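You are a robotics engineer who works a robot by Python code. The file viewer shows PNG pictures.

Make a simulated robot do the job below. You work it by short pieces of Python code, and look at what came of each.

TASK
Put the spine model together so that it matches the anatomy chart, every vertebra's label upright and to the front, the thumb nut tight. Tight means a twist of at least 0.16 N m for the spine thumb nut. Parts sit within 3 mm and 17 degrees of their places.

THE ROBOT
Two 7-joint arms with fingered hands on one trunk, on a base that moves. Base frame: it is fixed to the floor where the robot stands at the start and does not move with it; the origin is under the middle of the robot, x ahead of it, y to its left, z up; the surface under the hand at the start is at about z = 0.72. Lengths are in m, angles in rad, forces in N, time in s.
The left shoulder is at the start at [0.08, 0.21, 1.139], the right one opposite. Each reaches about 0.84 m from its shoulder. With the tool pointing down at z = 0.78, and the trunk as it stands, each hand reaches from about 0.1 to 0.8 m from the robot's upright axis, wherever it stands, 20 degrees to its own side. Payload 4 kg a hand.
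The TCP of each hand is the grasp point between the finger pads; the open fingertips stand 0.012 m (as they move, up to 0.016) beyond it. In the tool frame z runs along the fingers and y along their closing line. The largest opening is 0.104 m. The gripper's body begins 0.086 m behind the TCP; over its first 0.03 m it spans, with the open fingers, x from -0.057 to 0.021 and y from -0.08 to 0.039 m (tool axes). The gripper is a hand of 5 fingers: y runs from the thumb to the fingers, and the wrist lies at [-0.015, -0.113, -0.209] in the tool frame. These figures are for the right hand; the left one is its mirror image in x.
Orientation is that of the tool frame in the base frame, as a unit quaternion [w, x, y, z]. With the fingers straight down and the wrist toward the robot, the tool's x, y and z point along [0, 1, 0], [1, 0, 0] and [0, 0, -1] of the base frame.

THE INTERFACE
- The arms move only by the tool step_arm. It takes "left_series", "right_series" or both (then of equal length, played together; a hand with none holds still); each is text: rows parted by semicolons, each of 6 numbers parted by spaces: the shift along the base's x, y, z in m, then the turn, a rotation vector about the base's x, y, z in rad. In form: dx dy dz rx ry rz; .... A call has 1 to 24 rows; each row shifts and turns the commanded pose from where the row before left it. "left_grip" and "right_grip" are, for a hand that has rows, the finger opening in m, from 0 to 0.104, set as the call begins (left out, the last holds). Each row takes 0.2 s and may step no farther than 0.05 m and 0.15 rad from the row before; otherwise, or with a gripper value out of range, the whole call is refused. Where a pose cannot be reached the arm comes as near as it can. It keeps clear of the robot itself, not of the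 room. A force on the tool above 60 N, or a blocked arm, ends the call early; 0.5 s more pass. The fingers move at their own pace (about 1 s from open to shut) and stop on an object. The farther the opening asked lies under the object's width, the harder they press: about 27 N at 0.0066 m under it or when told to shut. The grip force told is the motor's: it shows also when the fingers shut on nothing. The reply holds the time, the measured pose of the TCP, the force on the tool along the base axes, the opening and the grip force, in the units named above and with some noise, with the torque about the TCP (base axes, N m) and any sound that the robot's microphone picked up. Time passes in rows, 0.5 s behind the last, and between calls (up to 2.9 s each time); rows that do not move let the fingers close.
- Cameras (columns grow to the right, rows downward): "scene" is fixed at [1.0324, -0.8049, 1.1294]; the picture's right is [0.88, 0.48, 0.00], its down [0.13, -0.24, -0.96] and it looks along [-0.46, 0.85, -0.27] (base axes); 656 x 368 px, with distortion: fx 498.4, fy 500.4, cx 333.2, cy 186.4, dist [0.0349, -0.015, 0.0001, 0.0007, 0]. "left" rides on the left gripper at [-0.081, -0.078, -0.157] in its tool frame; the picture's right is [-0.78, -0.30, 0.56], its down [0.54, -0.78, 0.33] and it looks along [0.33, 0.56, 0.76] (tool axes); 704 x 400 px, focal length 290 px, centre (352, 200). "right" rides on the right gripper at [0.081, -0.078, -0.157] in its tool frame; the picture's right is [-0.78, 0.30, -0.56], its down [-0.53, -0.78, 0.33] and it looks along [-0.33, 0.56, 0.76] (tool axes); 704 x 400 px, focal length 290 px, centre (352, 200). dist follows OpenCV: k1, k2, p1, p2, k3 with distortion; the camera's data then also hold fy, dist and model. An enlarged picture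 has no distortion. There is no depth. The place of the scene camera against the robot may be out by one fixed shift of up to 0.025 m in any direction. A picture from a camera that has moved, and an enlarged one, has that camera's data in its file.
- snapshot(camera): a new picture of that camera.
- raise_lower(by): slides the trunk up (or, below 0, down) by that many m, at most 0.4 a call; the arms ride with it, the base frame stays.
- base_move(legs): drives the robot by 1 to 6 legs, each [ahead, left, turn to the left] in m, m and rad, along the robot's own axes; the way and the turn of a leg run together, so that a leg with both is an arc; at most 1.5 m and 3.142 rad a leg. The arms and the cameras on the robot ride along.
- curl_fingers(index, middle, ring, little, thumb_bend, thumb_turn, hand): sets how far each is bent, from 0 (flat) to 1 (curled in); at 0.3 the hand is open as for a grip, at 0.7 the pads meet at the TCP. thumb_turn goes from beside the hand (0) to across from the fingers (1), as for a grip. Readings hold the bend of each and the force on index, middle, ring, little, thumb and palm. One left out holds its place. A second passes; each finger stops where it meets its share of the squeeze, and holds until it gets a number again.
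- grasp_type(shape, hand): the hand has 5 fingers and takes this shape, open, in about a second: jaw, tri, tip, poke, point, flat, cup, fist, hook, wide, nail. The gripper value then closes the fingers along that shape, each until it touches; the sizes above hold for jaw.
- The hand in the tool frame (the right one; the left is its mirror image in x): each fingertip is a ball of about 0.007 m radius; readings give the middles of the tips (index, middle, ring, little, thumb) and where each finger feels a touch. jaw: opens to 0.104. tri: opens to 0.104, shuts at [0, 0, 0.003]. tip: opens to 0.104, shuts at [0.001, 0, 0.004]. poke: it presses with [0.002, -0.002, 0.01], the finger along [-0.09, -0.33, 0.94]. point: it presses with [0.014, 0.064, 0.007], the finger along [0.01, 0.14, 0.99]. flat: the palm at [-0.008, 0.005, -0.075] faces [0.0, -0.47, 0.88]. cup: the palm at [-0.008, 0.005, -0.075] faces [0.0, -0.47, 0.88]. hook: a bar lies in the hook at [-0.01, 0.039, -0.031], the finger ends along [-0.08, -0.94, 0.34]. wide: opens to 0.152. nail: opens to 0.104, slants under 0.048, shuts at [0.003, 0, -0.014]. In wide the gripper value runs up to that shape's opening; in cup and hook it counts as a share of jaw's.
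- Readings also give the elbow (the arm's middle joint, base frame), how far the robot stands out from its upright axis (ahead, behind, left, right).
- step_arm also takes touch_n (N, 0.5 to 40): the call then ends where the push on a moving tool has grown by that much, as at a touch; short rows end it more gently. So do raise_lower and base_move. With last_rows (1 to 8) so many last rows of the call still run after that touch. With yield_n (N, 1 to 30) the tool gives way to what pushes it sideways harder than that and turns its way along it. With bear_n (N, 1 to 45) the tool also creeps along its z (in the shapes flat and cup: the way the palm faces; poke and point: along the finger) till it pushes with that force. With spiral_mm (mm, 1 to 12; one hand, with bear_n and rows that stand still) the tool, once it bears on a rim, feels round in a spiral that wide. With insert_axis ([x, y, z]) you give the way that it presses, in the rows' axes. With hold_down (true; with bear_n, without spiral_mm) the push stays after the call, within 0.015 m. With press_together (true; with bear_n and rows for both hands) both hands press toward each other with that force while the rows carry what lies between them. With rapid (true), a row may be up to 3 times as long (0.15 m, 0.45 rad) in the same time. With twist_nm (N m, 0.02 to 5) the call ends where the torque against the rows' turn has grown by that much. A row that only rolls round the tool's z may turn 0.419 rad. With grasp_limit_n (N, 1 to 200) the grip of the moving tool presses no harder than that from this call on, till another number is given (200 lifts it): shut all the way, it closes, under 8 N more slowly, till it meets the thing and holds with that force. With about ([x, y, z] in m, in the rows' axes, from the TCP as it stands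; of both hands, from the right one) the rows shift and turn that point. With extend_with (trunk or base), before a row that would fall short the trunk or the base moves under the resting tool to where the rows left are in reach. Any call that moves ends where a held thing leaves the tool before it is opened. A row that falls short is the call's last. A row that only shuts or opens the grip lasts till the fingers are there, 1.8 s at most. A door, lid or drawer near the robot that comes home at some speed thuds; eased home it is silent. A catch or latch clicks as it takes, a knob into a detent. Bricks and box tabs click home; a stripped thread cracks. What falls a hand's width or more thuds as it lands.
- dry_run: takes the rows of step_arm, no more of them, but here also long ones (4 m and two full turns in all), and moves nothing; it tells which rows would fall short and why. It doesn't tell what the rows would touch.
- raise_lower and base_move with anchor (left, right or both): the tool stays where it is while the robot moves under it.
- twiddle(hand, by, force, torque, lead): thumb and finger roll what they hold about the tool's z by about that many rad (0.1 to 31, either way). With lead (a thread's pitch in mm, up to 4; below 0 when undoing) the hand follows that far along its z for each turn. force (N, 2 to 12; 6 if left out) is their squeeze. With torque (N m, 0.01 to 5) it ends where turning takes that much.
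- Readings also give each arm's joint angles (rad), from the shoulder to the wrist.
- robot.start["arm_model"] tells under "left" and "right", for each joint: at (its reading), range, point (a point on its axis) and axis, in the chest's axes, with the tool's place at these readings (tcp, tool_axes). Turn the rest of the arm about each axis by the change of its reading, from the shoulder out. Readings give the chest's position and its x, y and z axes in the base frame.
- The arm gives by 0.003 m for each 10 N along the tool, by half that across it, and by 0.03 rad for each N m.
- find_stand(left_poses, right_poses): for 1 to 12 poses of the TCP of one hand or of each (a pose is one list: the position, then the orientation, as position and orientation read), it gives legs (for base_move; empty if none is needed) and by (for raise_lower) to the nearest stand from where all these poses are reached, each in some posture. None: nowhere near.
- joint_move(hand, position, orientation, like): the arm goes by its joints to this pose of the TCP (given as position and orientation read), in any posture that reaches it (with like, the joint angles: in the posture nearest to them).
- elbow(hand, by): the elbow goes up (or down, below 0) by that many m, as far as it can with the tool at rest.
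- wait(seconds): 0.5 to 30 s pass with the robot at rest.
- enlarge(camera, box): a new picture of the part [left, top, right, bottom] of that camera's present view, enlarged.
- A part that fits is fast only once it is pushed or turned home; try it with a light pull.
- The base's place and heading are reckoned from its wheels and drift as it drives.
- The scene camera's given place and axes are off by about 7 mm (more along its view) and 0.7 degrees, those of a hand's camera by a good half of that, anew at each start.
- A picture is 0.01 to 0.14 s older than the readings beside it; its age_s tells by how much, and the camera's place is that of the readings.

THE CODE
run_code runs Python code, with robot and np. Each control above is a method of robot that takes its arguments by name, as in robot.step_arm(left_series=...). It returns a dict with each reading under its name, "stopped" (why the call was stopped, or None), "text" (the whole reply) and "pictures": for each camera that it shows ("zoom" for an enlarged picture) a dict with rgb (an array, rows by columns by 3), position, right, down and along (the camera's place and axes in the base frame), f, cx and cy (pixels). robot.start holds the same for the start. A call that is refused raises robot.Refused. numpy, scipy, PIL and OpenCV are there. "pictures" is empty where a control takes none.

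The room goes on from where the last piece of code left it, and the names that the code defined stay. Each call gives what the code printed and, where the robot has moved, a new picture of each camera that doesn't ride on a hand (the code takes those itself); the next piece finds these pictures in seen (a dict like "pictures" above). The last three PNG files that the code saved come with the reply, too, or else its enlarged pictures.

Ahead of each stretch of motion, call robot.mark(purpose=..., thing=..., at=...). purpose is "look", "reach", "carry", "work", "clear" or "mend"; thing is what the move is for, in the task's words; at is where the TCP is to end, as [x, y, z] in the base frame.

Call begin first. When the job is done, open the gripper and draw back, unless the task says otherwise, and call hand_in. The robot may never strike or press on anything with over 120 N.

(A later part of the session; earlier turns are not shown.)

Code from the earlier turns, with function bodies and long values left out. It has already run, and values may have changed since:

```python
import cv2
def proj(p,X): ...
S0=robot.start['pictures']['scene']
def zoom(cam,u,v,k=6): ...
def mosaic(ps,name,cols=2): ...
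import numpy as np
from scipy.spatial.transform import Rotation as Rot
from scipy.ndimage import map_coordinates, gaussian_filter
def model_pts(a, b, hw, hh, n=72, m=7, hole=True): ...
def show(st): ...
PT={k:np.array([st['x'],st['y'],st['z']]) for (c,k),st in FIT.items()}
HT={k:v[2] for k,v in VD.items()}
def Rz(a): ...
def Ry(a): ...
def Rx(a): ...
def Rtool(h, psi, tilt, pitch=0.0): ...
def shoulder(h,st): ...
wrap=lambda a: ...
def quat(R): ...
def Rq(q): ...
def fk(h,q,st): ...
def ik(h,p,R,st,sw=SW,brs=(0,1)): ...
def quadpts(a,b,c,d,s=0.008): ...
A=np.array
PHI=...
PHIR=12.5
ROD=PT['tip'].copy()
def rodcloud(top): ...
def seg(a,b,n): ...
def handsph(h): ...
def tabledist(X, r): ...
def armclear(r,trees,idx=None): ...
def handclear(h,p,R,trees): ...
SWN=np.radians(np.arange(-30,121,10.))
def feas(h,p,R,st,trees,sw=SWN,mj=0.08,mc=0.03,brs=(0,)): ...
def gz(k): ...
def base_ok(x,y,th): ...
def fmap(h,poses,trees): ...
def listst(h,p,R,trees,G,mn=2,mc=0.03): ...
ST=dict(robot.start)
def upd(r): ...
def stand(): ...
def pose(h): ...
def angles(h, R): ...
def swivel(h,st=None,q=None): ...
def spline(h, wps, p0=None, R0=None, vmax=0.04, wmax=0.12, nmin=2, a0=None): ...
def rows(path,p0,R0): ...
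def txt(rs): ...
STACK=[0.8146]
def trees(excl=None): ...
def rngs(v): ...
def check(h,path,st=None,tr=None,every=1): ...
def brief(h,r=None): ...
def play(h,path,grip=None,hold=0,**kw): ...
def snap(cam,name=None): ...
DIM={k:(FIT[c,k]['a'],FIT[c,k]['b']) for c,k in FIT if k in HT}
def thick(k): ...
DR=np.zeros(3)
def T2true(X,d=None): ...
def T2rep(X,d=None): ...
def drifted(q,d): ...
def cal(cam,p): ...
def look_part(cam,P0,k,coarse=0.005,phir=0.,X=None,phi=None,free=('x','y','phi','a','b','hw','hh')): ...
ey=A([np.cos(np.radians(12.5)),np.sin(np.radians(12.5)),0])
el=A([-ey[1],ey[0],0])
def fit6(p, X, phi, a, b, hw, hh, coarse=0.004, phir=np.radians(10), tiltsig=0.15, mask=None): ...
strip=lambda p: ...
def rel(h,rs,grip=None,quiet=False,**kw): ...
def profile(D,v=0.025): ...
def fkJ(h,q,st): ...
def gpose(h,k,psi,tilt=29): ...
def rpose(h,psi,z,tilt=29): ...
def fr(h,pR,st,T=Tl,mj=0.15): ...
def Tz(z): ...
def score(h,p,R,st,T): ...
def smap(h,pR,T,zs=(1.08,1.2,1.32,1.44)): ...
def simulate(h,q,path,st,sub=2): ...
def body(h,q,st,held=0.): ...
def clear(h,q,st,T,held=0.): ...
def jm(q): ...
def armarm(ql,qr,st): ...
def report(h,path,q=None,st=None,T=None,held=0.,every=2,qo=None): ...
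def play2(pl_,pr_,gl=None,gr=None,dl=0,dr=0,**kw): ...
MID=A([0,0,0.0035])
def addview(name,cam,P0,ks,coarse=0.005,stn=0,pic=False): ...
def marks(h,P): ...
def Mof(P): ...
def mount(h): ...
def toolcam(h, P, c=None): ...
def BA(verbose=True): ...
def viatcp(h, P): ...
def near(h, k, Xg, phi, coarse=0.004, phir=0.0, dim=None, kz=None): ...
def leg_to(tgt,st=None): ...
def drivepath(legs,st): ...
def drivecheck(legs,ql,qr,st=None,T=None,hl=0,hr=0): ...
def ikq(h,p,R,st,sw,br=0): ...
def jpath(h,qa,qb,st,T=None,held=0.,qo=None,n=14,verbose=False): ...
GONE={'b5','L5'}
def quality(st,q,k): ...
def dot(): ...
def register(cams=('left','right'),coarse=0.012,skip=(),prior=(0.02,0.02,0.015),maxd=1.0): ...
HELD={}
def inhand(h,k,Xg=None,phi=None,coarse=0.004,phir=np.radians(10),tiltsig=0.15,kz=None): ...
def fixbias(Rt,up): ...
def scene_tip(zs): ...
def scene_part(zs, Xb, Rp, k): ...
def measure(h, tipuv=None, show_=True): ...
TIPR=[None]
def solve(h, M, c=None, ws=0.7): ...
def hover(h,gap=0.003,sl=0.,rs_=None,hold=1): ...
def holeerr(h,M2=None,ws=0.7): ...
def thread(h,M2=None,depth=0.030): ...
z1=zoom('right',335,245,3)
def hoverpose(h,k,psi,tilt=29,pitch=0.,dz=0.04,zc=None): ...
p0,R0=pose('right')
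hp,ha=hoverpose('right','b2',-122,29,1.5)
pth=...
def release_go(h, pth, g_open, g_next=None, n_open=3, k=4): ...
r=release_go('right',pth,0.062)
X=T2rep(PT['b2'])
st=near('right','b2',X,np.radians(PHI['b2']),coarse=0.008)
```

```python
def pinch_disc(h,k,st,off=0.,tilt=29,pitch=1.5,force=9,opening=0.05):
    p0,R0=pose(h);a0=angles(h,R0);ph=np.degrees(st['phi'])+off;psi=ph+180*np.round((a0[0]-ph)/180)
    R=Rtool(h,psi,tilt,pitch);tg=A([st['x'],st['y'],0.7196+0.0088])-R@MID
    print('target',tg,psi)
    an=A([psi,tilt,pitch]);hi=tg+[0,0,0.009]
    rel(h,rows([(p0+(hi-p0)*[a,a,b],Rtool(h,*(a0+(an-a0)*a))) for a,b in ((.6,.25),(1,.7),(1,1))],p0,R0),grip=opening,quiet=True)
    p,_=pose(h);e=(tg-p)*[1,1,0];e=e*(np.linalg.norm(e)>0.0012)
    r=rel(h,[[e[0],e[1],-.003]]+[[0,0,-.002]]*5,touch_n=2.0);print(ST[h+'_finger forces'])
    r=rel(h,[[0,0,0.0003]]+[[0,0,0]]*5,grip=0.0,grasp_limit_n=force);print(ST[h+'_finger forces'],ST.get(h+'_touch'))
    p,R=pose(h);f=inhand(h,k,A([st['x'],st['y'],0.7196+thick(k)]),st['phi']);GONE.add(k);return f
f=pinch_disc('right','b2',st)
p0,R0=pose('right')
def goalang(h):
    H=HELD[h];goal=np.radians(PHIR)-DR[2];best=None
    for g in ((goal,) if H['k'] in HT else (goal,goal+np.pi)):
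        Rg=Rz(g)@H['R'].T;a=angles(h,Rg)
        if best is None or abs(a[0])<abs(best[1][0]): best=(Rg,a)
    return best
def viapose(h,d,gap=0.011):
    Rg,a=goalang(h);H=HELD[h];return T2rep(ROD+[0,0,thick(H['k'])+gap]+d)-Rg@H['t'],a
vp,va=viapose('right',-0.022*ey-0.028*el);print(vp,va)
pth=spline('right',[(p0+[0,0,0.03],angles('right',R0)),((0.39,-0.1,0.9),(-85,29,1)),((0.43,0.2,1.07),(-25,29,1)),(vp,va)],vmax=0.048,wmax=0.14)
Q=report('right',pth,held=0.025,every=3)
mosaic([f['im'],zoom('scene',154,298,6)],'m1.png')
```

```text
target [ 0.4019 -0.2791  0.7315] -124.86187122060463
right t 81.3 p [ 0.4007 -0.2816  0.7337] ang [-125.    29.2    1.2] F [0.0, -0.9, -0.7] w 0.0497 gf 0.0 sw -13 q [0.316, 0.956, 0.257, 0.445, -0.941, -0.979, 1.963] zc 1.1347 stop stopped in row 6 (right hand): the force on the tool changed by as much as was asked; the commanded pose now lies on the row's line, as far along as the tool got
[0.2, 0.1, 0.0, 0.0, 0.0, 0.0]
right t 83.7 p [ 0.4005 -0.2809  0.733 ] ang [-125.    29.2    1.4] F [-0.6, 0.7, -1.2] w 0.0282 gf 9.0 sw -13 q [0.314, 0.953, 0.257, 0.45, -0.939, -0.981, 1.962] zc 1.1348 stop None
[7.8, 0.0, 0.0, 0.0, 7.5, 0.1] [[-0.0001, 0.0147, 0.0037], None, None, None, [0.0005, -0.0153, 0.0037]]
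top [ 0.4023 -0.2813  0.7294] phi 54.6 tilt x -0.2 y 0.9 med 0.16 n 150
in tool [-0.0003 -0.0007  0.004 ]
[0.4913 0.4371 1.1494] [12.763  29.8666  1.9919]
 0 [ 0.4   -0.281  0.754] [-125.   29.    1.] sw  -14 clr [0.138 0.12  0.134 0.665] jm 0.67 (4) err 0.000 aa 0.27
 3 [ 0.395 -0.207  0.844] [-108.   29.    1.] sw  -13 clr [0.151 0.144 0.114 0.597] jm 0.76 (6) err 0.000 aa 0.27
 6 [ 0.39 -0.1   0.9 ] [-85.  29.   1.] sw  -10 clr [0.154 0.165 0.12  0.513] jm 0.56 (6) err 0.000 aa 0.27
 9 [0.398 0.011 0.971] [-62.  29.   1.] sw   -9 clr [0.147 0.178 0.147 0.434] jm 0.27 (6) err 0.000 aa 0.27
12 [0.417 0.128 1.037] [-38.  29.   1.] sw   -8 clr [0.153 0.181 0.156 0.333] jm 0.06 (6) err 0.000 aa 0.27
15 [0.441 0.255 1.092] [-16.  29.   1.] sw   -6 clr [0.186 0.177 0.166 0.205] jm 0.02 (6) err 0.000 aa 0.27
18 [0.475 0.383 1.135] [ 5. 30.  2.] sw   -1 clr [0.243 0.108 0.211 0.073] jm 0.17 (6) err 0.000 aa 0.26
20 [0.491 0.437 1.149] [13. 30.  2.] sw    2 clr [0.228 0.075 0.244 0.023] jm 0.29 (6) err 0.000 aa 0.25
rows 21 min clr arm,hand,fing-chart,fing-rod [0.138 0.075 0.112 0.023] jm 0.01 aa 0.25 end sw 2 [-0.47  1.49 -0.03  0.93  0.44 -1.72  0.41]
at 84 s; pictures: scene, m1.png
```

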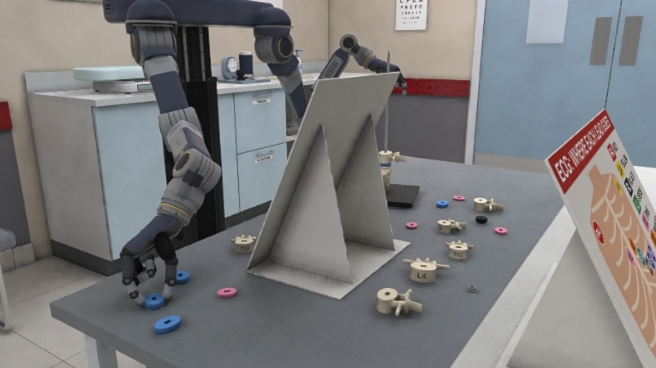

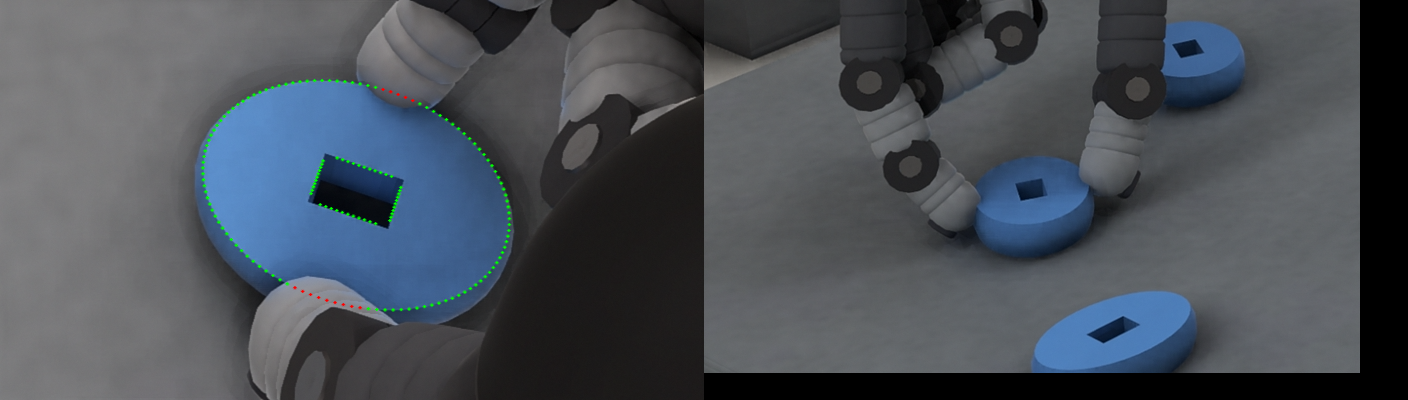

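```python
pth=spline('right',[(p0+[0,0,0.03],angles('right',R0)),((0.41,-0.1,0.87),(-85,29,1)),((0.475,0.2,1.04),(-25,29,1)),(vp,va)],vmax=0.048,wmax=0.14)
Q=report('right',pth,held=0.025,every=0)
robot.mark(purpose='carry',thing='thick (blue) disc, second, onto the rod',at=[0.506,0.471,0.865])
r=play('right',pth,hold=1);print(ST['right_finger forces'])
f=inhand('right','b2');M=measure('right')
```

```text
rows 21 min clr arm,hand,fing-chart,fing-rod [0.138 0.075 0.085 0.023] jm 0.18 aa 0.25 end sw 2 [-0.47  1.49 -0.03  0.93  0.45 -1.72  0.41]
right t 89.2 p [0.4912 0.4376 1.1504] ang [12.7 29.8  2.1] F [-0.1, 0.1, 0.1] w 0.0282 gf 9.4 sw -2 q [-0.506, 1.485, 0.04, 0.941, 0.374, -1.735, 0.382] zc 1.136 stop None
[7.5, 0.0, 0.0, 0.0, 7.2, 0.0]
top [0.4901 0.4391 1.1468] phi -164.2 tilt x 2.7 y 0.2 med 0.27 n 149
in tool [-0.0003 -0.0006  0.004 ]
scene: bottom over tip 13.3 mm, right of tip -27.33 mm, slope -3.00 deg, tip moved -0.3 px | by hand: 12.0, -26.24
tip predicted at [171. 126.] in the crop
at 89 s; pictures: scene, m1.png
```

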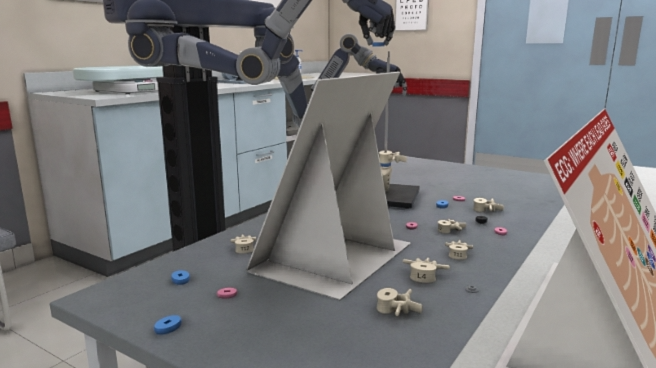

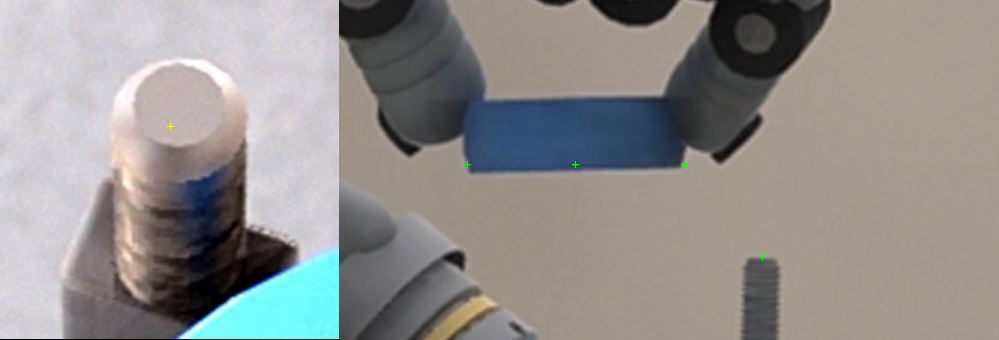

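```python
_sp=scene_part
def scene_part(zs,Xb,Rp,k):
    Rl=Rz(np.arctan2(Rp[1,0],Rp[0,0]));uv,sl,lr=_sp(zs,Xb,Rl,k)
    if k not in HT:
        q=cal('scene',zs);g=gaussian_filter(np.log(np.asarray(zs['rgb']).astype(float)+25),(0.7,0.7,0));hp_=thick(k)*q['f']/((Xb-q['position'])@q['along'])*1.04
        xs=np.linspace(-12,12,13);dv=np.arange(-6,3,.1);V=uv[1]-hp_+dv[:,None]+np.radians(sl)*xs[None];U=uv[0]+xs[None]+0*V
        S=lambda u,v:np.stack([map_coordinates(g[...,c],[v-.5,u-.5],order=1,mode='nearest') for c in range(3)],-1)
        d=dv[np.linalg.norm(S(U,V+1.2)-S(U,V-1.2),axis=-1).mean(1).argmax()];uv=uv+[0,d/2]
    return uv,sl,lr
def level(h,f=0.5):
    # shrink the measured tilt of the held part
    p,R=pose(h);Rp=R@HELD[h]['R'];Rl=Rz(np.arctan2(Rp[1,0],Rp[0,0]));HELD[h]['R']=R.T@Rot.from_rotvec(f*Rot.from_matrix(Rp@Rl.T).as_rotvec()).as_matrix()@Rl
level('right')
M=measure('right',show_=False);solve('right',M,(179,104))
hover('right',sl=M['sl'],rs_=M['rs'])
M2=measure('right',show_=False);print('by reading',holeerr('right')*1e3);mosaic([M2['ims']],'m1.png',1)
```

```text
scene: bottom over tip 12.5 mm, right of tip -27.20 mm, slope -4.00 deg, tip moved -0.3 px | by hand: 12.0, -26.31
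tip predicted at [171. 126.] in the crop
tip [0.5069 0.4711 1.1243] vs expected [ 1.3  0.4 -0.5] scene disagrees by -0.46 mm
turn deg [-2.6  3.3 -3.4]
right t 90.5 p [0.5079 0.4698 1.1411] ang [ 9.6 28.   5.7] F [-0.4, 0.2, 0.3] w 0.0282 gf 8.8 sw 0 q [-0.56, 1.569, -0.003, 0.733, 0.312, -1.649, 0.45] zc 1.136 stop None
err mm [0.  0.2 0.2] deg [ 0.1 -0.   0.4]
scene: bottom over tip 2.9 mm, right of tip -0.57 mm, slope -0.50 deg, tip moved -0.1 px | by hand: 2.7, 1.13
tip predicted at [168. 127.] in the crop
by reading [0.0098 0.2265 3.2292]
at 91 s; pictures: scene, m1.png
```

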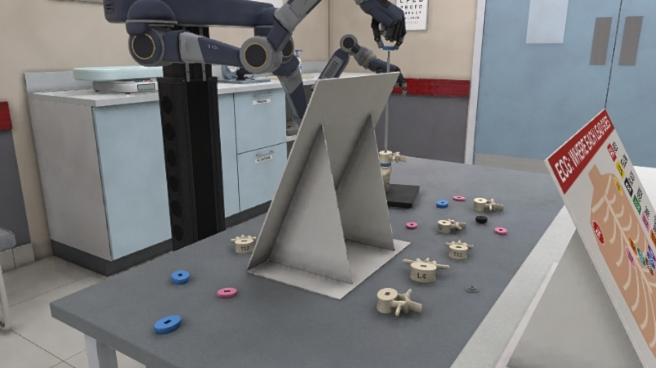

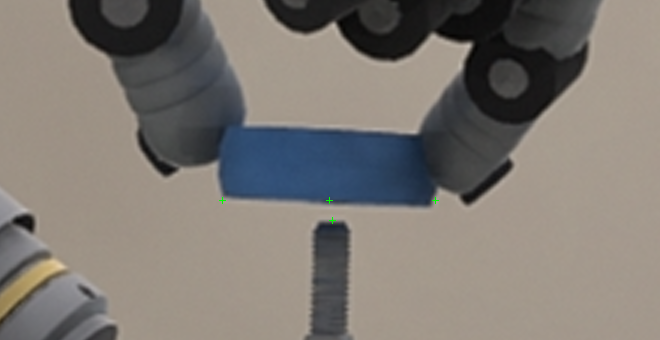

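```python
import inspect
def _sp(zs,Xb,Rp,k):
    q=cal('scene',zs);a,b=DIM[k];P,N,K=model_pts(a,b,0,0,n=180,hole=False)
    U=proj(q,Xb+np.c_[P,np.zeros(len(P))]@Rp.T);uc=proj(q,Xb)[0];ul,ur=U[:,0].min(),U[:,0].max()
    xs=np.linspace(ul,ur,41)[5:-5];env=A([U[np.abs(U[:,0]-x)<2.5,1].max() for x in xs])
    g=gaussian_filter(np.log(np.asarray(zs['rgb']).astype(float)+25),(0.7,0.7,0));S=lambda u,v:np.stack([map_coordinates(g[...,c],[np.asarray(v)-.5,np.asarray(u)-.5],order=1,mode='nearest') for c in range(3)],-1)
    best=(-1,)
    for sl in np.radians(np.arange(-10,10.1,.25)):
        dv=np.arange(-10,10.01,.2);V=env[None]+dv[:,None]+sl*(xs-uc[0])[None];Uu=np.broadcast_to(xs,V.shape)
        df=S(Uu,V+.9)-S(Uu,V-.9);s=np.sqrt(np.linalg.norm(df,axis=-1)*(df.mean(-1)>0)).mean(1);i=s.argmax()
        if s[i]>best[0]: best=(s[i],dv[i],sl)
    _,dv,sl=best;du=np.arange(-10,10.01,.1);e=[]
    for x0 in (ul,ur):
        v0=U[np.abs(U[:,0]-x0).argmin(),1]+dv+sl*(x0-uc[0]);V=v0-A([1.5,2.5,3.5,4.5])[None]+0*du[:,None];Uu=x0+du[:,None]+0*V
        a_,b_=S(Uu+1.,V),S(Uu-1.,V)
        if k in HT: e.append(np.linalg.norm(a_-b_,axis=-1).mean(1))
        else:
            cf=(lambda c:c[...,2]-c[...,0]) if k[0]=='b' else (lambda c:c[...,0]-c[...,1])
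            e.append((cf(a_)-cf(b_)).mean(1)*(1 if x0==ul else -1))
    best=(-1,)
    for w in range(-5,22):
        s=np.roll(e[0],w)+np.roll(e[1],-w);i=s[25:-25].argmax()+25
        if s[i]>best[0]: best=(s[i],du[i],w*.1)
    d=best[1];uv=uc+[d,dv]
    return uv,np.degrees(sl),(ul+d-best[2],ur+d+best[2])
M2=measure('right',show_=False)
def thread(h,M2=None,depth=0.030,touch=2.5):
    e=holeerr(h,M2);gap=M2['dz'] if M2 else e[2];rv=np.zeros(3);p,R=pose(h);H=HELD[h];arm=R@H['t']-(R@H['R'])[:,2]*thick(H['k'])
    if M2 and abs(M2['sl'])>1.2: rv=-np.cross([0,0,1.],M2['rs'])*np.radians(M2['sl']);dRm=Rot.from_rotvec(rv).as_matrix();H['R']=R.T@dRm.T@Rz(np.arctan2(*(R@H['R'])[1::-1,0]));e=e+(dRm@arm-arm)*[1,1,0]
    print('correct mm',(-e[:2]*1e3).round(2),np.degrees(rv).round(1))
    n=int(np.ceil((gap+depth)/0.0035));rs=[[-e[0],-e[1],-0.0005,*rv]]+[[0,0,-(gap+depth)/n]]*n
    r=rel(h,rs,touch_n=touch);e=holeerr(h);print('hole - tip mm',(e*1e3).round(2),ST[h+'_finger forces']);return r
r=thread('right',M2,depth=0.026)
def seeon(h,name='m1.png'):
    p,R=pose(h);X=p+R@HELD[h]['t'];u=proj(cal('scene',S0),T2true(X))[0];v=proj(viatcp(h,snap(h)),X)[0]
    mosaic([cv2.resize(np.asarray(zoom('scene',u[0],u[1],6)['rgb'])[106:266,218:478],None,fx=2.5,fy=2.5,interpolation=cv2.INTER_CUBIC),np.asarray(zoom(h,v[0],v[1],6)['rgb'])[:,130:574]],name)
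seeon('right')
```

```text
scene: bottom over tip 2.9 mm, right of tip -0.88 mm, slope 2.25 deg, tip moved -0.1 px | by hand: 2.7, 1.13
tip predicted at [168. 127.] in the crop
correct mm [ 0.12 -0.17] [ 0.9 -2.1 -0. ]
right t 92.9 p [0.5074 0.4692 1.11  ] ang [ 9.7 28.7  3.6] F [-0.4, 0.0, -0.4] w 0.0285 gf 9.1 sw -0 q [-0.559, 1.443, 0.0, 0.869, 0.316, -1.621, 0.443] zc 1.136 stop None
hole - tip mm [ -1.01  -0.55 -27.89] [7.4, 0.0, 0.0, 0.0, 6.9, 0.0]
at 93 s; pictures: scene, m1.png
```

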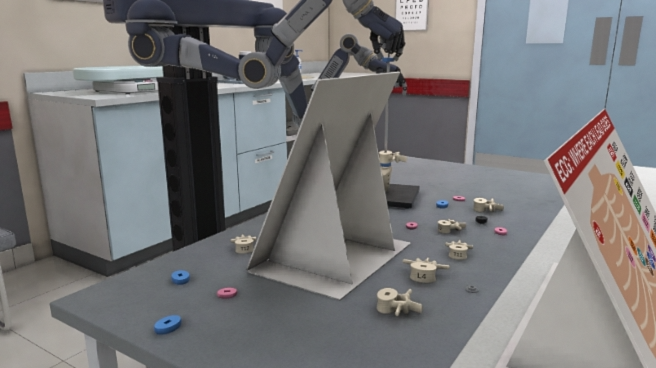

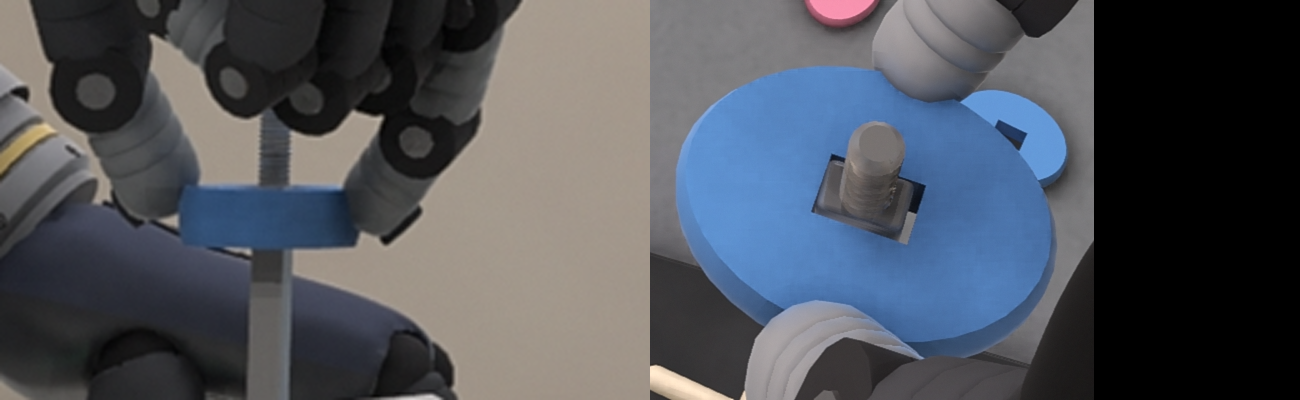

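```python
def bottom(h):
    p,R=pose(h);H=HELD[h];return (p+R@H['t']-(R@H['R'])[:,2]*thick(H['k']))[2]
def slide(h,dxy=(0,0),v=0.024,touch=2.2):
    g=bottom(h)-STACK[0]
    if g>0.014:
        rs=[[0,0,-z] for z in profile(g-0.008,v)];rs[0][0],rs[0][1]=dxy
        r=rel(h,rs,quiet=True)
        if r['stopped']: brief(h);return r
    g=bottom(h)-STACK[0];print('F',ST[h+'_ft_force'],'gap',g)
    r=rel(h,[[0,0,-max(g-0.003,0.001)/2]]*2+[[0,0,-.002]]*4,touch_n=touch);print('bottom %.4f, stack %.4f'%(bottom(h),STACK[0]),ST[h+'_finger forces']);return r
STACK[0]=0.8520
r=slide('right',(0.0007*el+0.0005*ey)[:2])
mosaic([zoom('scene',388,150,6),zoom('right',335,245,3)],'m1.png')
out=[];Tn=trees()
for x in (.14,.17,.2,.23):
  for y in (-.03,0,.03,.06):
    for t in (5,15,25,35):
      if not base_ok(x,y,np.radians(t)): continue
      for z in (1.08,1.136):
        S_=(x,y,np.radians(t),z);row=[]
        for k,ps,tl in (('L4',16,32),('L2',88,28)):
            r_=ik('right',*gpose('right',k,ps,tl),S_,SWN,(0,))
            if r_ is None: row.append((-1,0,0));continue
            s_=np.minimum(np.minimum(armclear(r_,Tn)/0.05,r_['mg']/0.3),(0.6-r_['d'])/0.025);s2=np.minimum(np.minimum(s_[:-2],s_[1:-1]),s_[2:]);i=s2.argmax();row.append((round(s2[i],2),int(round(np.degrees(SWN[i+1]))),round(r_['d'],2)))
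        out.append((x,y,t,z,row))
out.sort(key=lambda o:-o[4][0][0])
for o in out[:8]: print(o[:4],[tuple(map(float,r_)) for r_ in o[4]])
print();out.sort(key=lambda o:-o[4][1][0])
for o in out[:6]: print(o[:4],[tuple(map(float,r_)) for r_ in o[4]])
print([round(handclear('right',*gpose('right','L4',ps,tl),Tn),3) for ps,tl in ((8.6,29),(16,29),(16,32),(16,36),(20,32))])
```

```text
F [0.9, -0.3, 3.6] gap 0.009896096811131572
right t 96.7 p [0.5104 0.4698 0.8745] ang [ 9.6 28.9  3.6] F [2.4, 0.9, -1.2] w 0.0248 gf 9.5 sw -0 q [-0.562, 0.93, 0.007, 0.979, 0.33, -1.241, 0.314] zc 1.1359 stop stopped in row 2 (right hand): the force on the tool changed by as much as was asked; the commanded pose now lies on the row's line, as far along as the tool got
bottom 0.8609, stack 0.8520 [7.0, 0.1, 0.0, 0.0, 4.9, 0.1]
(0.2, 0, 25, 1.08) [(1.33, 90.0, 0.38), (1.4, 90.0, 0.53)]
(0.2, 0, 15, 1.08) [(1.32, 90.0, 0.41), (1.33, 90.0, 0.56)]
(0.23, 0.03, 15, 1.08) [(1.32, 90.0, 0.38), (1.38, 90.0, 0.53)]
(0.23, 0.03, 25, 1.08) [(1.3, 90.0, 0.35), (1.4, 90.0, 0.51)]
(0.23, 0.03, 5, 1.08) [(1.28, 90.0, 0.41), (1.26, 90.0, 0.56)]
(0.17, 0, 25, 1.08) [(1.23, 90.0, 0.41), (1.2, 90.0, 0.56)]
(0.2, 0, 15, 1.136) [(1.23, 90.0, 0.44), (0.86, 50.0, 0.58)]
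(0.2, 0, 25, 1.136) [(1.23, 90.0, 0.41), (1.53, 90.0, 0.55)]

(0.23, 0.03, 25, 1.136) [(1.19, 90.0, 0.38), (1.54, 90.0, 0.53)]
(0.2, 0, 25, 1.136) [(1.23, 90.0, 0.41), (1.53, 90.0, 0.55)]
(0.23, 0.03, 15, 1.136) [(1.22, 90.0, 0.41), (1.51, 90.0, 0.55)]
(0.2, 0, 25, 1.08) [(1.33, 90.0, 0.38), (1.4, 90.0, 0.53)]
(0.23, 0.03, 25, 1.08) [(1.3, 90.0, 0.35), (1.4, 90.0, 0.51)]
(0.23, 0.03, 15, 1.08) [(1.32, 90.0, 0.38), (1.38, 90.0, 0.53)]
[np.float64(0.021), np.float64(0.041), np.float64(0.047), np.float64(0.054), np.float64(0.058)]
at 97 s; pictures: scene, m1.png
```

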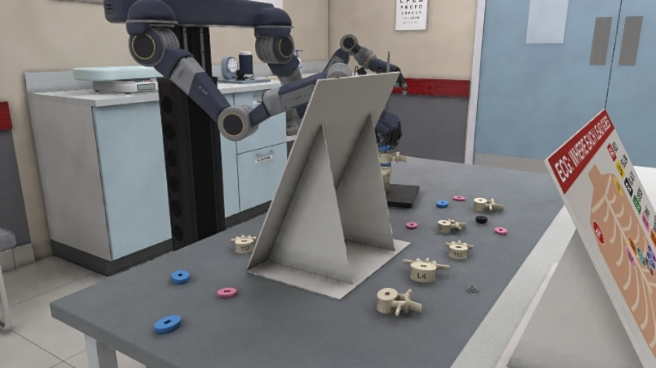

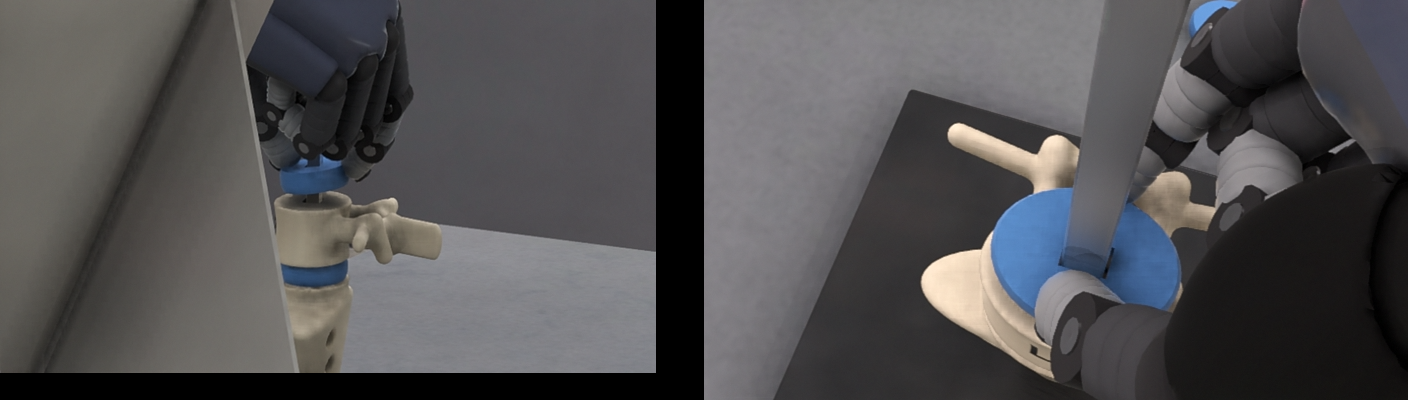

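```python
r=rel('right',[[-.0022,-.0003,-.001],[0,0,-.002],[0,0,-.002],[0,0,-.002],[0,0,-.002]],touch_n=4.5);print(bottom('right'),ST['right_finger forces'])
mosaic([zoom('scene',388,150,6),zoom('right',335,245,3)],'m1.png')
```

```text
right t 98.1 p [0.5084 0.4694 0.8744] ang [ 9.3 28.9  3.2] F [5.1, 1.6, 0.3] w 0.0215 gf 9.0 sw -0 q [-0.564, 0.918, 0.007, 0.997, 0.328, -1.236, 0.318] zc 1.1345 stop stopped in row 4 (right hand): the force on the tool changed by as much as was asked; the commanded pose now lies on the row's line, as far along as the tool got
0.8607927537301645 [8.7, 0.0, 0.0, 0.0, 4.8, 0.0]
at 98 s; pictures: scene, m1.png
```

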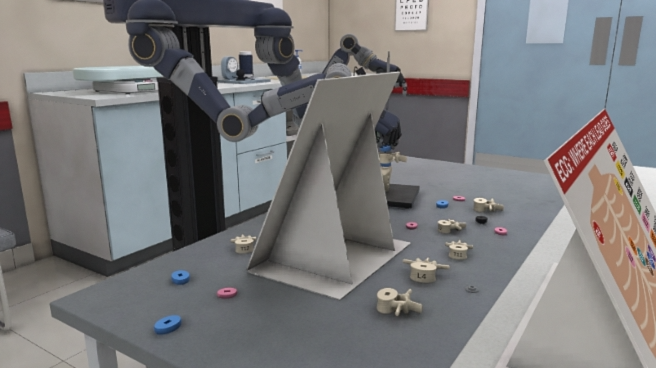

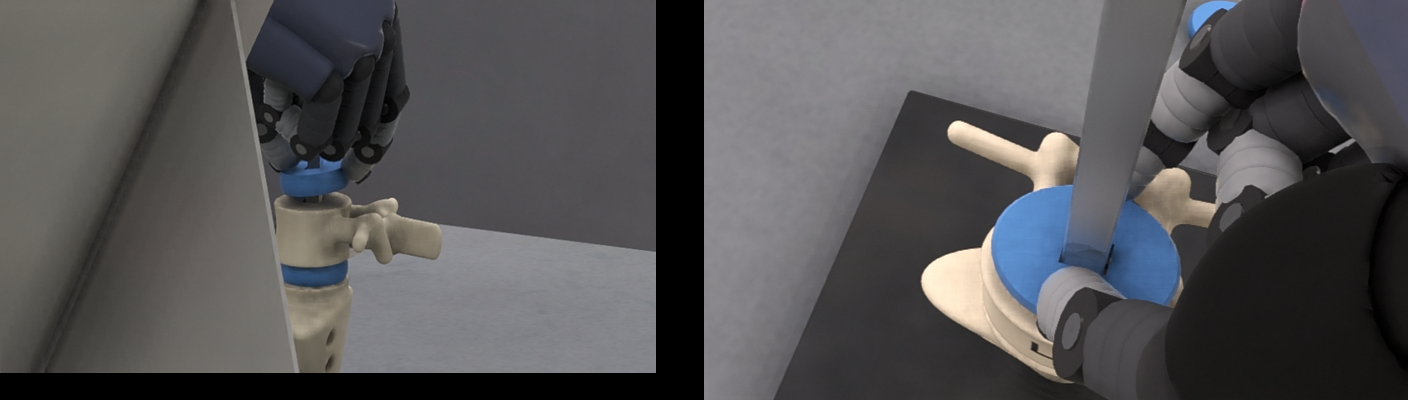

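```python
r=rel('right',[[0,0,0]]*3,grip=0.052)
mosaic([zoom('scene',388,150,6),zoom('right',335,245,3)],'m1.png');print(r['text'].count('sound'),[l for l in r['text'].split('\n') if 'sound' in l or 'heard' in l])
```

```text
right t 100.2 p [0.5081 0.4693 0.8747] ang [ 9.4 28.9  3.3] F [0.0, -0.1, -0.9] w 0.0518 gf 0.0 sw -0 q [-0.562, 0.923, 0.007, 0.99, 0.33, -1.237, 0.316] zc 1.1356 stop None
0 []
at 100 s; pictures: scene, m1.png
```

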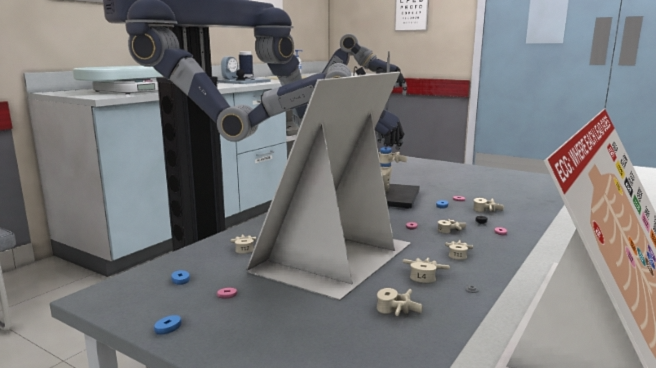

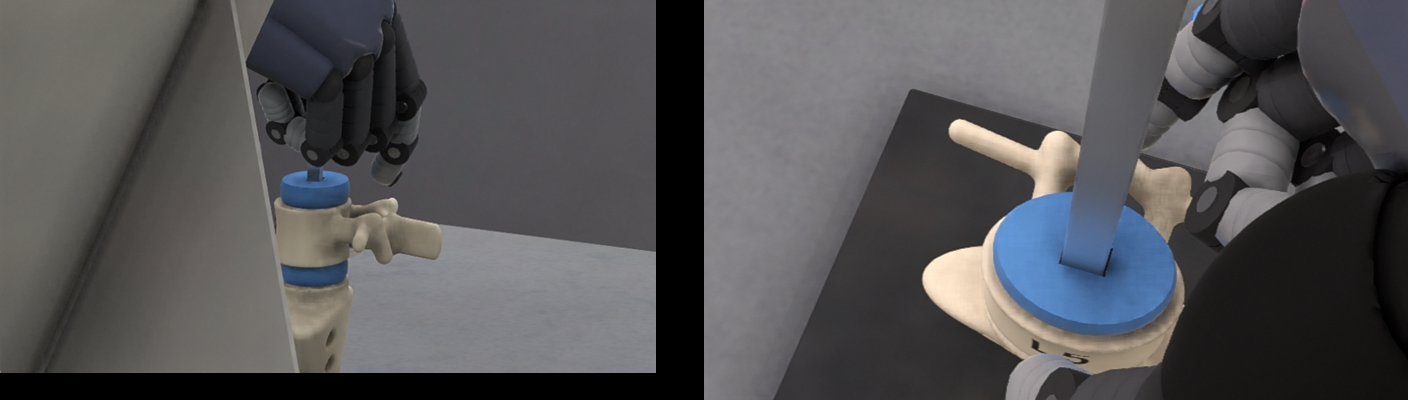

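```python
STACK[0]=0.862
MS=(0.195,0.028,np.radians(18),1.136)
legs=[leg_to((*T2rep([*MS[:2],0])[:2],MS[2]-DR[2]))];print(legs)
p0,R0=pose('right')
pa=spline('right',[(p0-0.05*el+[0,0,0.03],(9.4,29,3)),((0.45,0.33,0.93),(0,29,0))]);Qa=report('right',pa,every=0)
hp=A([*PT['L4'][:2],0.7196+0.016+0.04]);ha=(16,32,0);hp=hp-Rtool('right',*ha)@MID
for pre,ang,sw in (((0.72,-0.30,0.86),(5,25,0),80),((0.70,-0.34,0.86),(-5,25,0),70),((0.72,-0.33,0.84),(0,30,0),60)):
    q=ikq('right',pre,Rtool('right',*ang),MS,sw);print(pre,q.round(2),'jm %.2f'%jm(q).min(),fkJ('right',q,stand())[0])
    print(' jpath',jpath('right',Qa[-1],q,stand()));drivecheck(legs,ST['left_joint angles'],q)
    pb=spline('right',[((0.775,-0.14,0.815),(12,31,0)),(hp,ha),(hp-[0,0,0.04],ha)],A(pre),Rtool('right',*ang));Qb=report('right',pb,q,MS,every=0)
```

```text
[[0.2670928213967111, -0.4030923949914818, 0.5756240416005133]]
rows 7 min clr arm,hand,fing-chart,fing-rod [0.149 0.03  0.126 0.021] jm 0.44 aa 0.26 end sw -3 [-0.37  0.71  0.08  1.57  0.33 -1.57  0.32]
(0.72, -0.3, 0.86) [ 1.88  1.28 -1.62  1.56  1.79 -0.92 -0.12] jm -0.02 [ 0.1792 -0.1456  0.8596]
 jpath clr [0.146 0.095 0.086 0.132] aa 0.27 dev 0.16 sink 0.000 len 0.68 dq 2.25
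end [0.191 0.025 0.313 1.136] base ok True left [0.146 0.181 0.488 0.225] right [0.222 0.154 0.155 0.662]
rows 12 min clr arm,hand,fing-chart,fing-rod [0.049 0.049 0.081 0.46 ] jm 0.02 aa 0.27 end sw 82 [ 1.09  1.07 -1.86  1.41  1.28 -0.42  0.57]
(0.7, -0.34, 0.86) [ 2.02  1.15 -1.51  1.61  1.6  -1.01 -0.01] jm -0.15 [ 0.1406 -0.1682  0.8596]
 jpath clr [0.146 0.092 0.078 0.132] aa 0.27 dev 0.17 sink 0.000 len 0.72 dq 2.38
end [0.191 0.025 0.313 1.136] base ok True left [0.146 0.181 0.488 0.225] right [0.199 0.18  0.193 0.697]
rows 13 min clr arm,hand,fing-chart,fing-rod [0.044 0.049 0.081 0.46 ] jm -0.11 aa 0.27 end sw 62 [ 1.14  0.85 -1.62  1.41  1.15 -0.63  0.41]
(0.72, -0.33, 0.84) [ 1.9   1.01 -1.37  1.44  1.61 -1.13 -0.17] jm -0.03 [ 0.1628 -0.1708  0.8396]
 jpath clr [0.146 0.085 0.071 0.132] aa 0.27 dev 0.14 sink 0.000 len 0.67 dq 2.26
end [0.191 0.025 0.313 1.136] base ok True left [0.146 0.181 0.488 0.225] right [0.157 0.191 0.184 0.688]
rows 12 min clr arm,hand,fing-chart,fing-rod [0.04  0.049 0.081 0.461] jm 0.01 aa 0.27 end sw 50 [ 1.13  0.71 -1.46  1.41  1.06 -0.75  0.32]
at 100 s; pictures: none, as the robot has not moved
```

```python
for MS in ((0.195,0.028,np.radians(18),1.136),(0.2,0.03,np.radians(10),1.136)):
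  legs=[leg_to((*T2rep([*MS[:2],0])[:2],MS[2]-DR[2]))];print(MS,base_ok(*MS[:3]))
  for pre,ang,sw in (((0.77,-0.25,0.84),(10,28,0),70),((0.77,-0.22,0.84),(12,30,0),80)):
    q=ikq('right',pre,Rtool('right',*ang),MS,sw);print(pre,q.round(2),'jm %.2f'%jm(q).min(),fkJ('right',q,stand())[0],angles('right',fkJ('right',q,stand())[1]))
    print(' jpath',jpath('right',Qa[-1],q,stand()));drivecheck(legs,ST['left_joint angles'],q)
    pb=spline('right',[((0.778,-0.10,0.805),(14,31,0)),(hp,ha),(hp-[0,0,0.04],ha)],A(pre),Rtool('right',*ang));Qb=report('right',pb,q,MS,every=0)
```

```text
(0.195, 0.028, np.float64(0.3141592653589793), 1.136) True
(0.77, -0.25, 0.84) [ 1.65  1.14 -1.49  1.4   1.69 -0.99 -0.13] jm 0.22 [ 0.2484 -0.131   0.8396] [-23.0688  28.       0.    ]
 jpath clr [0.146 0.086 0.073 0.132] aa 0.27 dev 0.12 sink 0.000 len 0.59 dq 2.02
end [0.191 0.025 0.313 1.136] base ok True left [0.146 0.181 0.488 0.225] right [0.192 0.117 0.103 0.617]
rows 10 min clr arm,hand,fing-chart,fing-rod [0.047 0.049 0.081 0.461] jm 0.23 aa 0.27 end sw 67 [ 1.13  0.9  -1.68  1.41  1.18 -0.58  0.45]
(0.77, -0.22, 0.84) [ 1.62  1.24 -1.64  1.43  1.86 -0.86 -0.14] jm 0.25 [ 0.2647 -0.1059  0.8396] [-21.0688  30.       0.    ]
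 jpath clr [0.146 0.091 0.081 0.132] aa 0.27 dev 0.12 sink 0.000 len 0.58 dq 1.99
end [0.191 0.025 0.313 1.136] base ok True left [0.146 0.181 0.488 0.225] right [0.201 0.092 0.072 0.586]
rows 9 min clr arm,hand,fing-chart,fing-rod [0.051 0.049 0.081 0.461] jm 0.27 aa 0.27 end sw 84 [ 1.08  1.1  -1.89  1.41  1.29 -0.39  0.59]
(0.2, 0.03, np.float64(0.17453292519943295), 1.136) True
(0.77, -0.25, 0.84) [ 1.43  1.14 -1.48  1.37  1.67 -0.97 -0.09] jm 0.44 [ 0.3159 -0.0794  0.8396] [-15.0688  28.      -0.    ]
 jpath clr [0.146 0.083 0.07  0.132] aa 0.27 dev 0.10 sink 0.000 len 0.51 dq 1.80
end [0.196 0.027 0.173 1.136] base ok True left [0.107 0.109 0.434 0.147] right [0.193 0.067 0.046 0.546]
rows 10 min clr arm,hand,fing-chart,fing-rod [0.047 0.049 0.081 0.461] jm 0.46 aa 0.27 end sw 69 [ 0.88  0.94 -1.65  1.32  1.22 -0.56  0.46]
(0.77, -0.22, 0.84) [ 1.4   1.24 -1.62  1.39  1.84 -0.84 -0.1 ] jm 0.47 [ 0.3286 -0.0523  0.8396] [-13.0688  30.      -0.    ]
 jpath clr [0.146 0.087 0.077 0.132] aa 0.27 dev 0.10 sink 0.000 len 0.50 dq 1.76
end [0.196 0.027 0.173 1.136] base ok True left [0.107 0.109 0.434 0.147] right [0.186 0.038 0.019 0.515]
rows 9 min clr arm,hand,fing-chart,fing-rod [0.05  0.049 0.081 0.461] jm 0.50 aa 0.27 end sw 84 [ 0.85  1.1  -1.85  1.32  1.35 -0.4   0.56]
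at 100 s; pictures: none, as the robot has not moved
```

```python
MS=(0.195,0.028,np.radians(18),1.136)
legs=[leg_to((*T2rep([*MS[:2],0])[:2],MS[2]-DR[2]))]
def jmove(h,q):
    p,R=fkJ(h,q,stand())[:2]
    r=upd(robot.joint_move(hand=h,position=[float(x) for x in p],orientation=quat(R),like=[float(x) for x in q]));brief(h);print('dq',(A(ST[h+'_joint angles'])-q).round(2));return r
robot.mark(purpose='clear',thing='thick (blue) disc, second',at=[0.45,0.33,0.93])
r=play('right',pa)
robot.mark(purpose='reach',thing='vertebra L4, behind the chart',at=[0.775,0.024,0.739])
q=ikq('right',(0.77,-0.25,0.84),Rtool('right',10,28,0),MS,72)
r=jmove('right',q)
drivecheck(legs,ST['left_joint angles'],ST['right_joint angles'])
assert np.abs(A(ST['right_joint angles'])-q).max()<0.25
r=upd(robot.base_move(legs=legs));brief('right');print(stand(),r['stopped'],ST['stands out'])
register(coarse=0.016)
mosaic([snap('right'),snap('left')],'m1.png')
```

```text
right t 102.2 p [0.4478 0.3298 0.9295] ang [-0.3 28.7  0.2] F [-1.5, 0.4, -0.5] w 0.0519 gf 0.1 sw -3 q [-0.374, 0.707, 0.068, 1.585, 0.319, -1.574, 0.34] zc 1.1356 stop None
right t 106.9 p [ 0.2486 -0.1324  0.8401] ang [-22.8  27.7   0.1] F [-0.4, -0.2, 1.0] w 0.0519 gf 0.1 sw 68 q [1.651, 1.11, -1.459, 1.419, 1.651, -1.019, -0.119] zc 1.1347 stop None
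dq [-0.   -0.05  0.06  0.01 -0.07 -0.05  0.02]
end [0.191 0.025 0.313 1.135] base ok True left [0.145 0.18  0.488 0.225] right [0.183 0.114 0.1   0.613]
right t 109.9 p [ 0.7642 -0.2578  0.8416] ang [ 9.9 27.6  0.1] F [0.0, -0.3, -0.9] w 0.0519 gf 0.1 sw 68 q [1.653, 1.11, -1.459, 1.424, 1.651, -1.019, -0.117] zc 1.1355 stop None
(0.1958, 0.0236, 0.31, 1.1355) None [0.512, 0.27, 0.604, 0.591]
left p4 d [ 4.9 -1.9] dphi -0.4; right L4 d [-1.1 -1.1] dphi -0.2; right L2 d [-1.8 -0.9] dphi -1.2; right T11 d [ 0.4 -1.7] dphi 1.1; 
drift [-0.0009  0.0025  0.0116] res mm [ 0.3 -1.1 -0.3  0.4  0.2  0.4 -0.2  0.1]
at 110 s; pictures: scene, dot.png, m1.png
```

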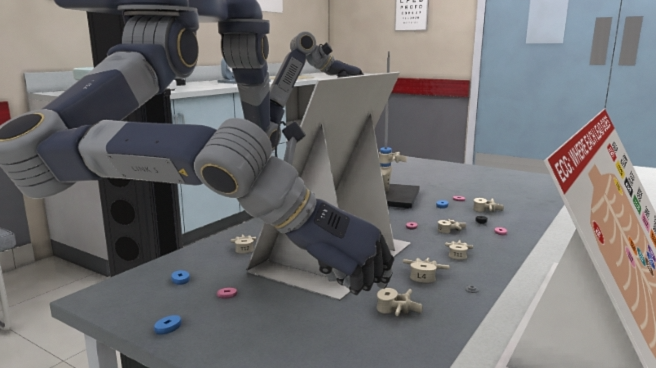

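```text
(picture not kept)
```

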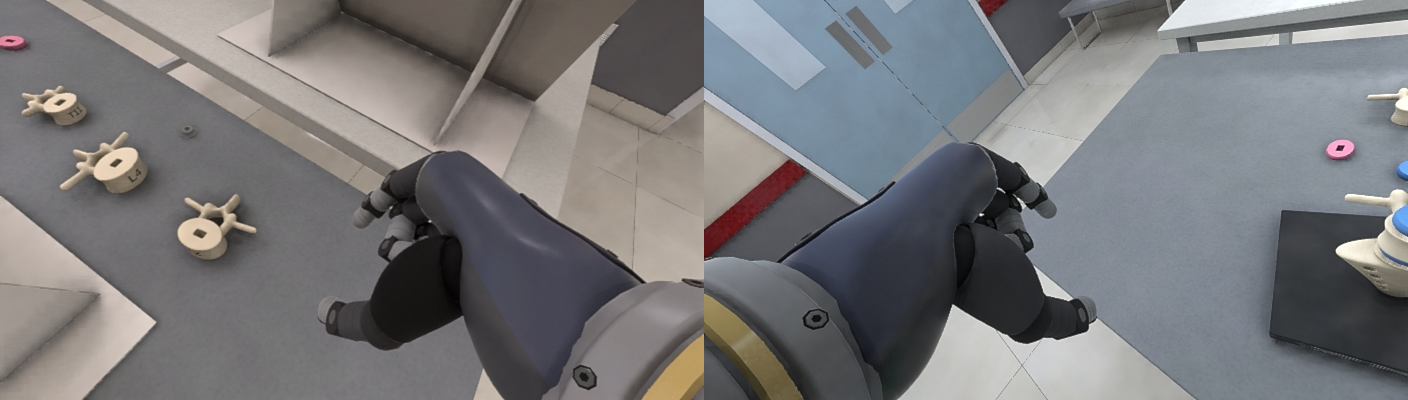

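```python
hp,ha=hoverpose('right','L4',16,32,0,dz=0.036,zc=0.0155)
pb=spline('right',[(T2rep([0.778,-0.10,0.805]),(14,31,0)),(hp,ha)]);Qb=report('right',pb,every=0)
r=play('right',pb,grip=0.07,hold=1)
X=T2rep(PT['L4']);st=near('right','L4',X,np.radians(PHI['L4']),coarse=0.006);print(show(st),(A([st['x'],st['y']])-X[:2])*1e3)
mosaic([st['im'],zoom('scene',380,200,2)],'m1.png')
```

```text
rows 9 min clr arm,hand,fing-chart,fing-rod [0.046 0.054 0.073 0.461] jm 0.22 aa 0.27 end sw 62 [ 1.16  0.9  -1.61  1.52  1.1  -0.7   0.53]
right t 112.2 p [0.7724 0.0178 0.7727] ang [15.2 32.   0.2] F [0.0, -0.2, -0.3] w 0.0708 gf 0.0 sw 63 q [1.138, 0.911, -1.614, 1.504, 1.112, -0.686, 0.539] zc 1.1362 stop None
x 0.7705 y 0.0195 z 0.7457 phi 98.2 2a 47.9 2b 34.5 hole 10.9 x 7.1 med 0.15 [-0.2989  0.4454]
at 112 s; pictures: scene, m1.png
```

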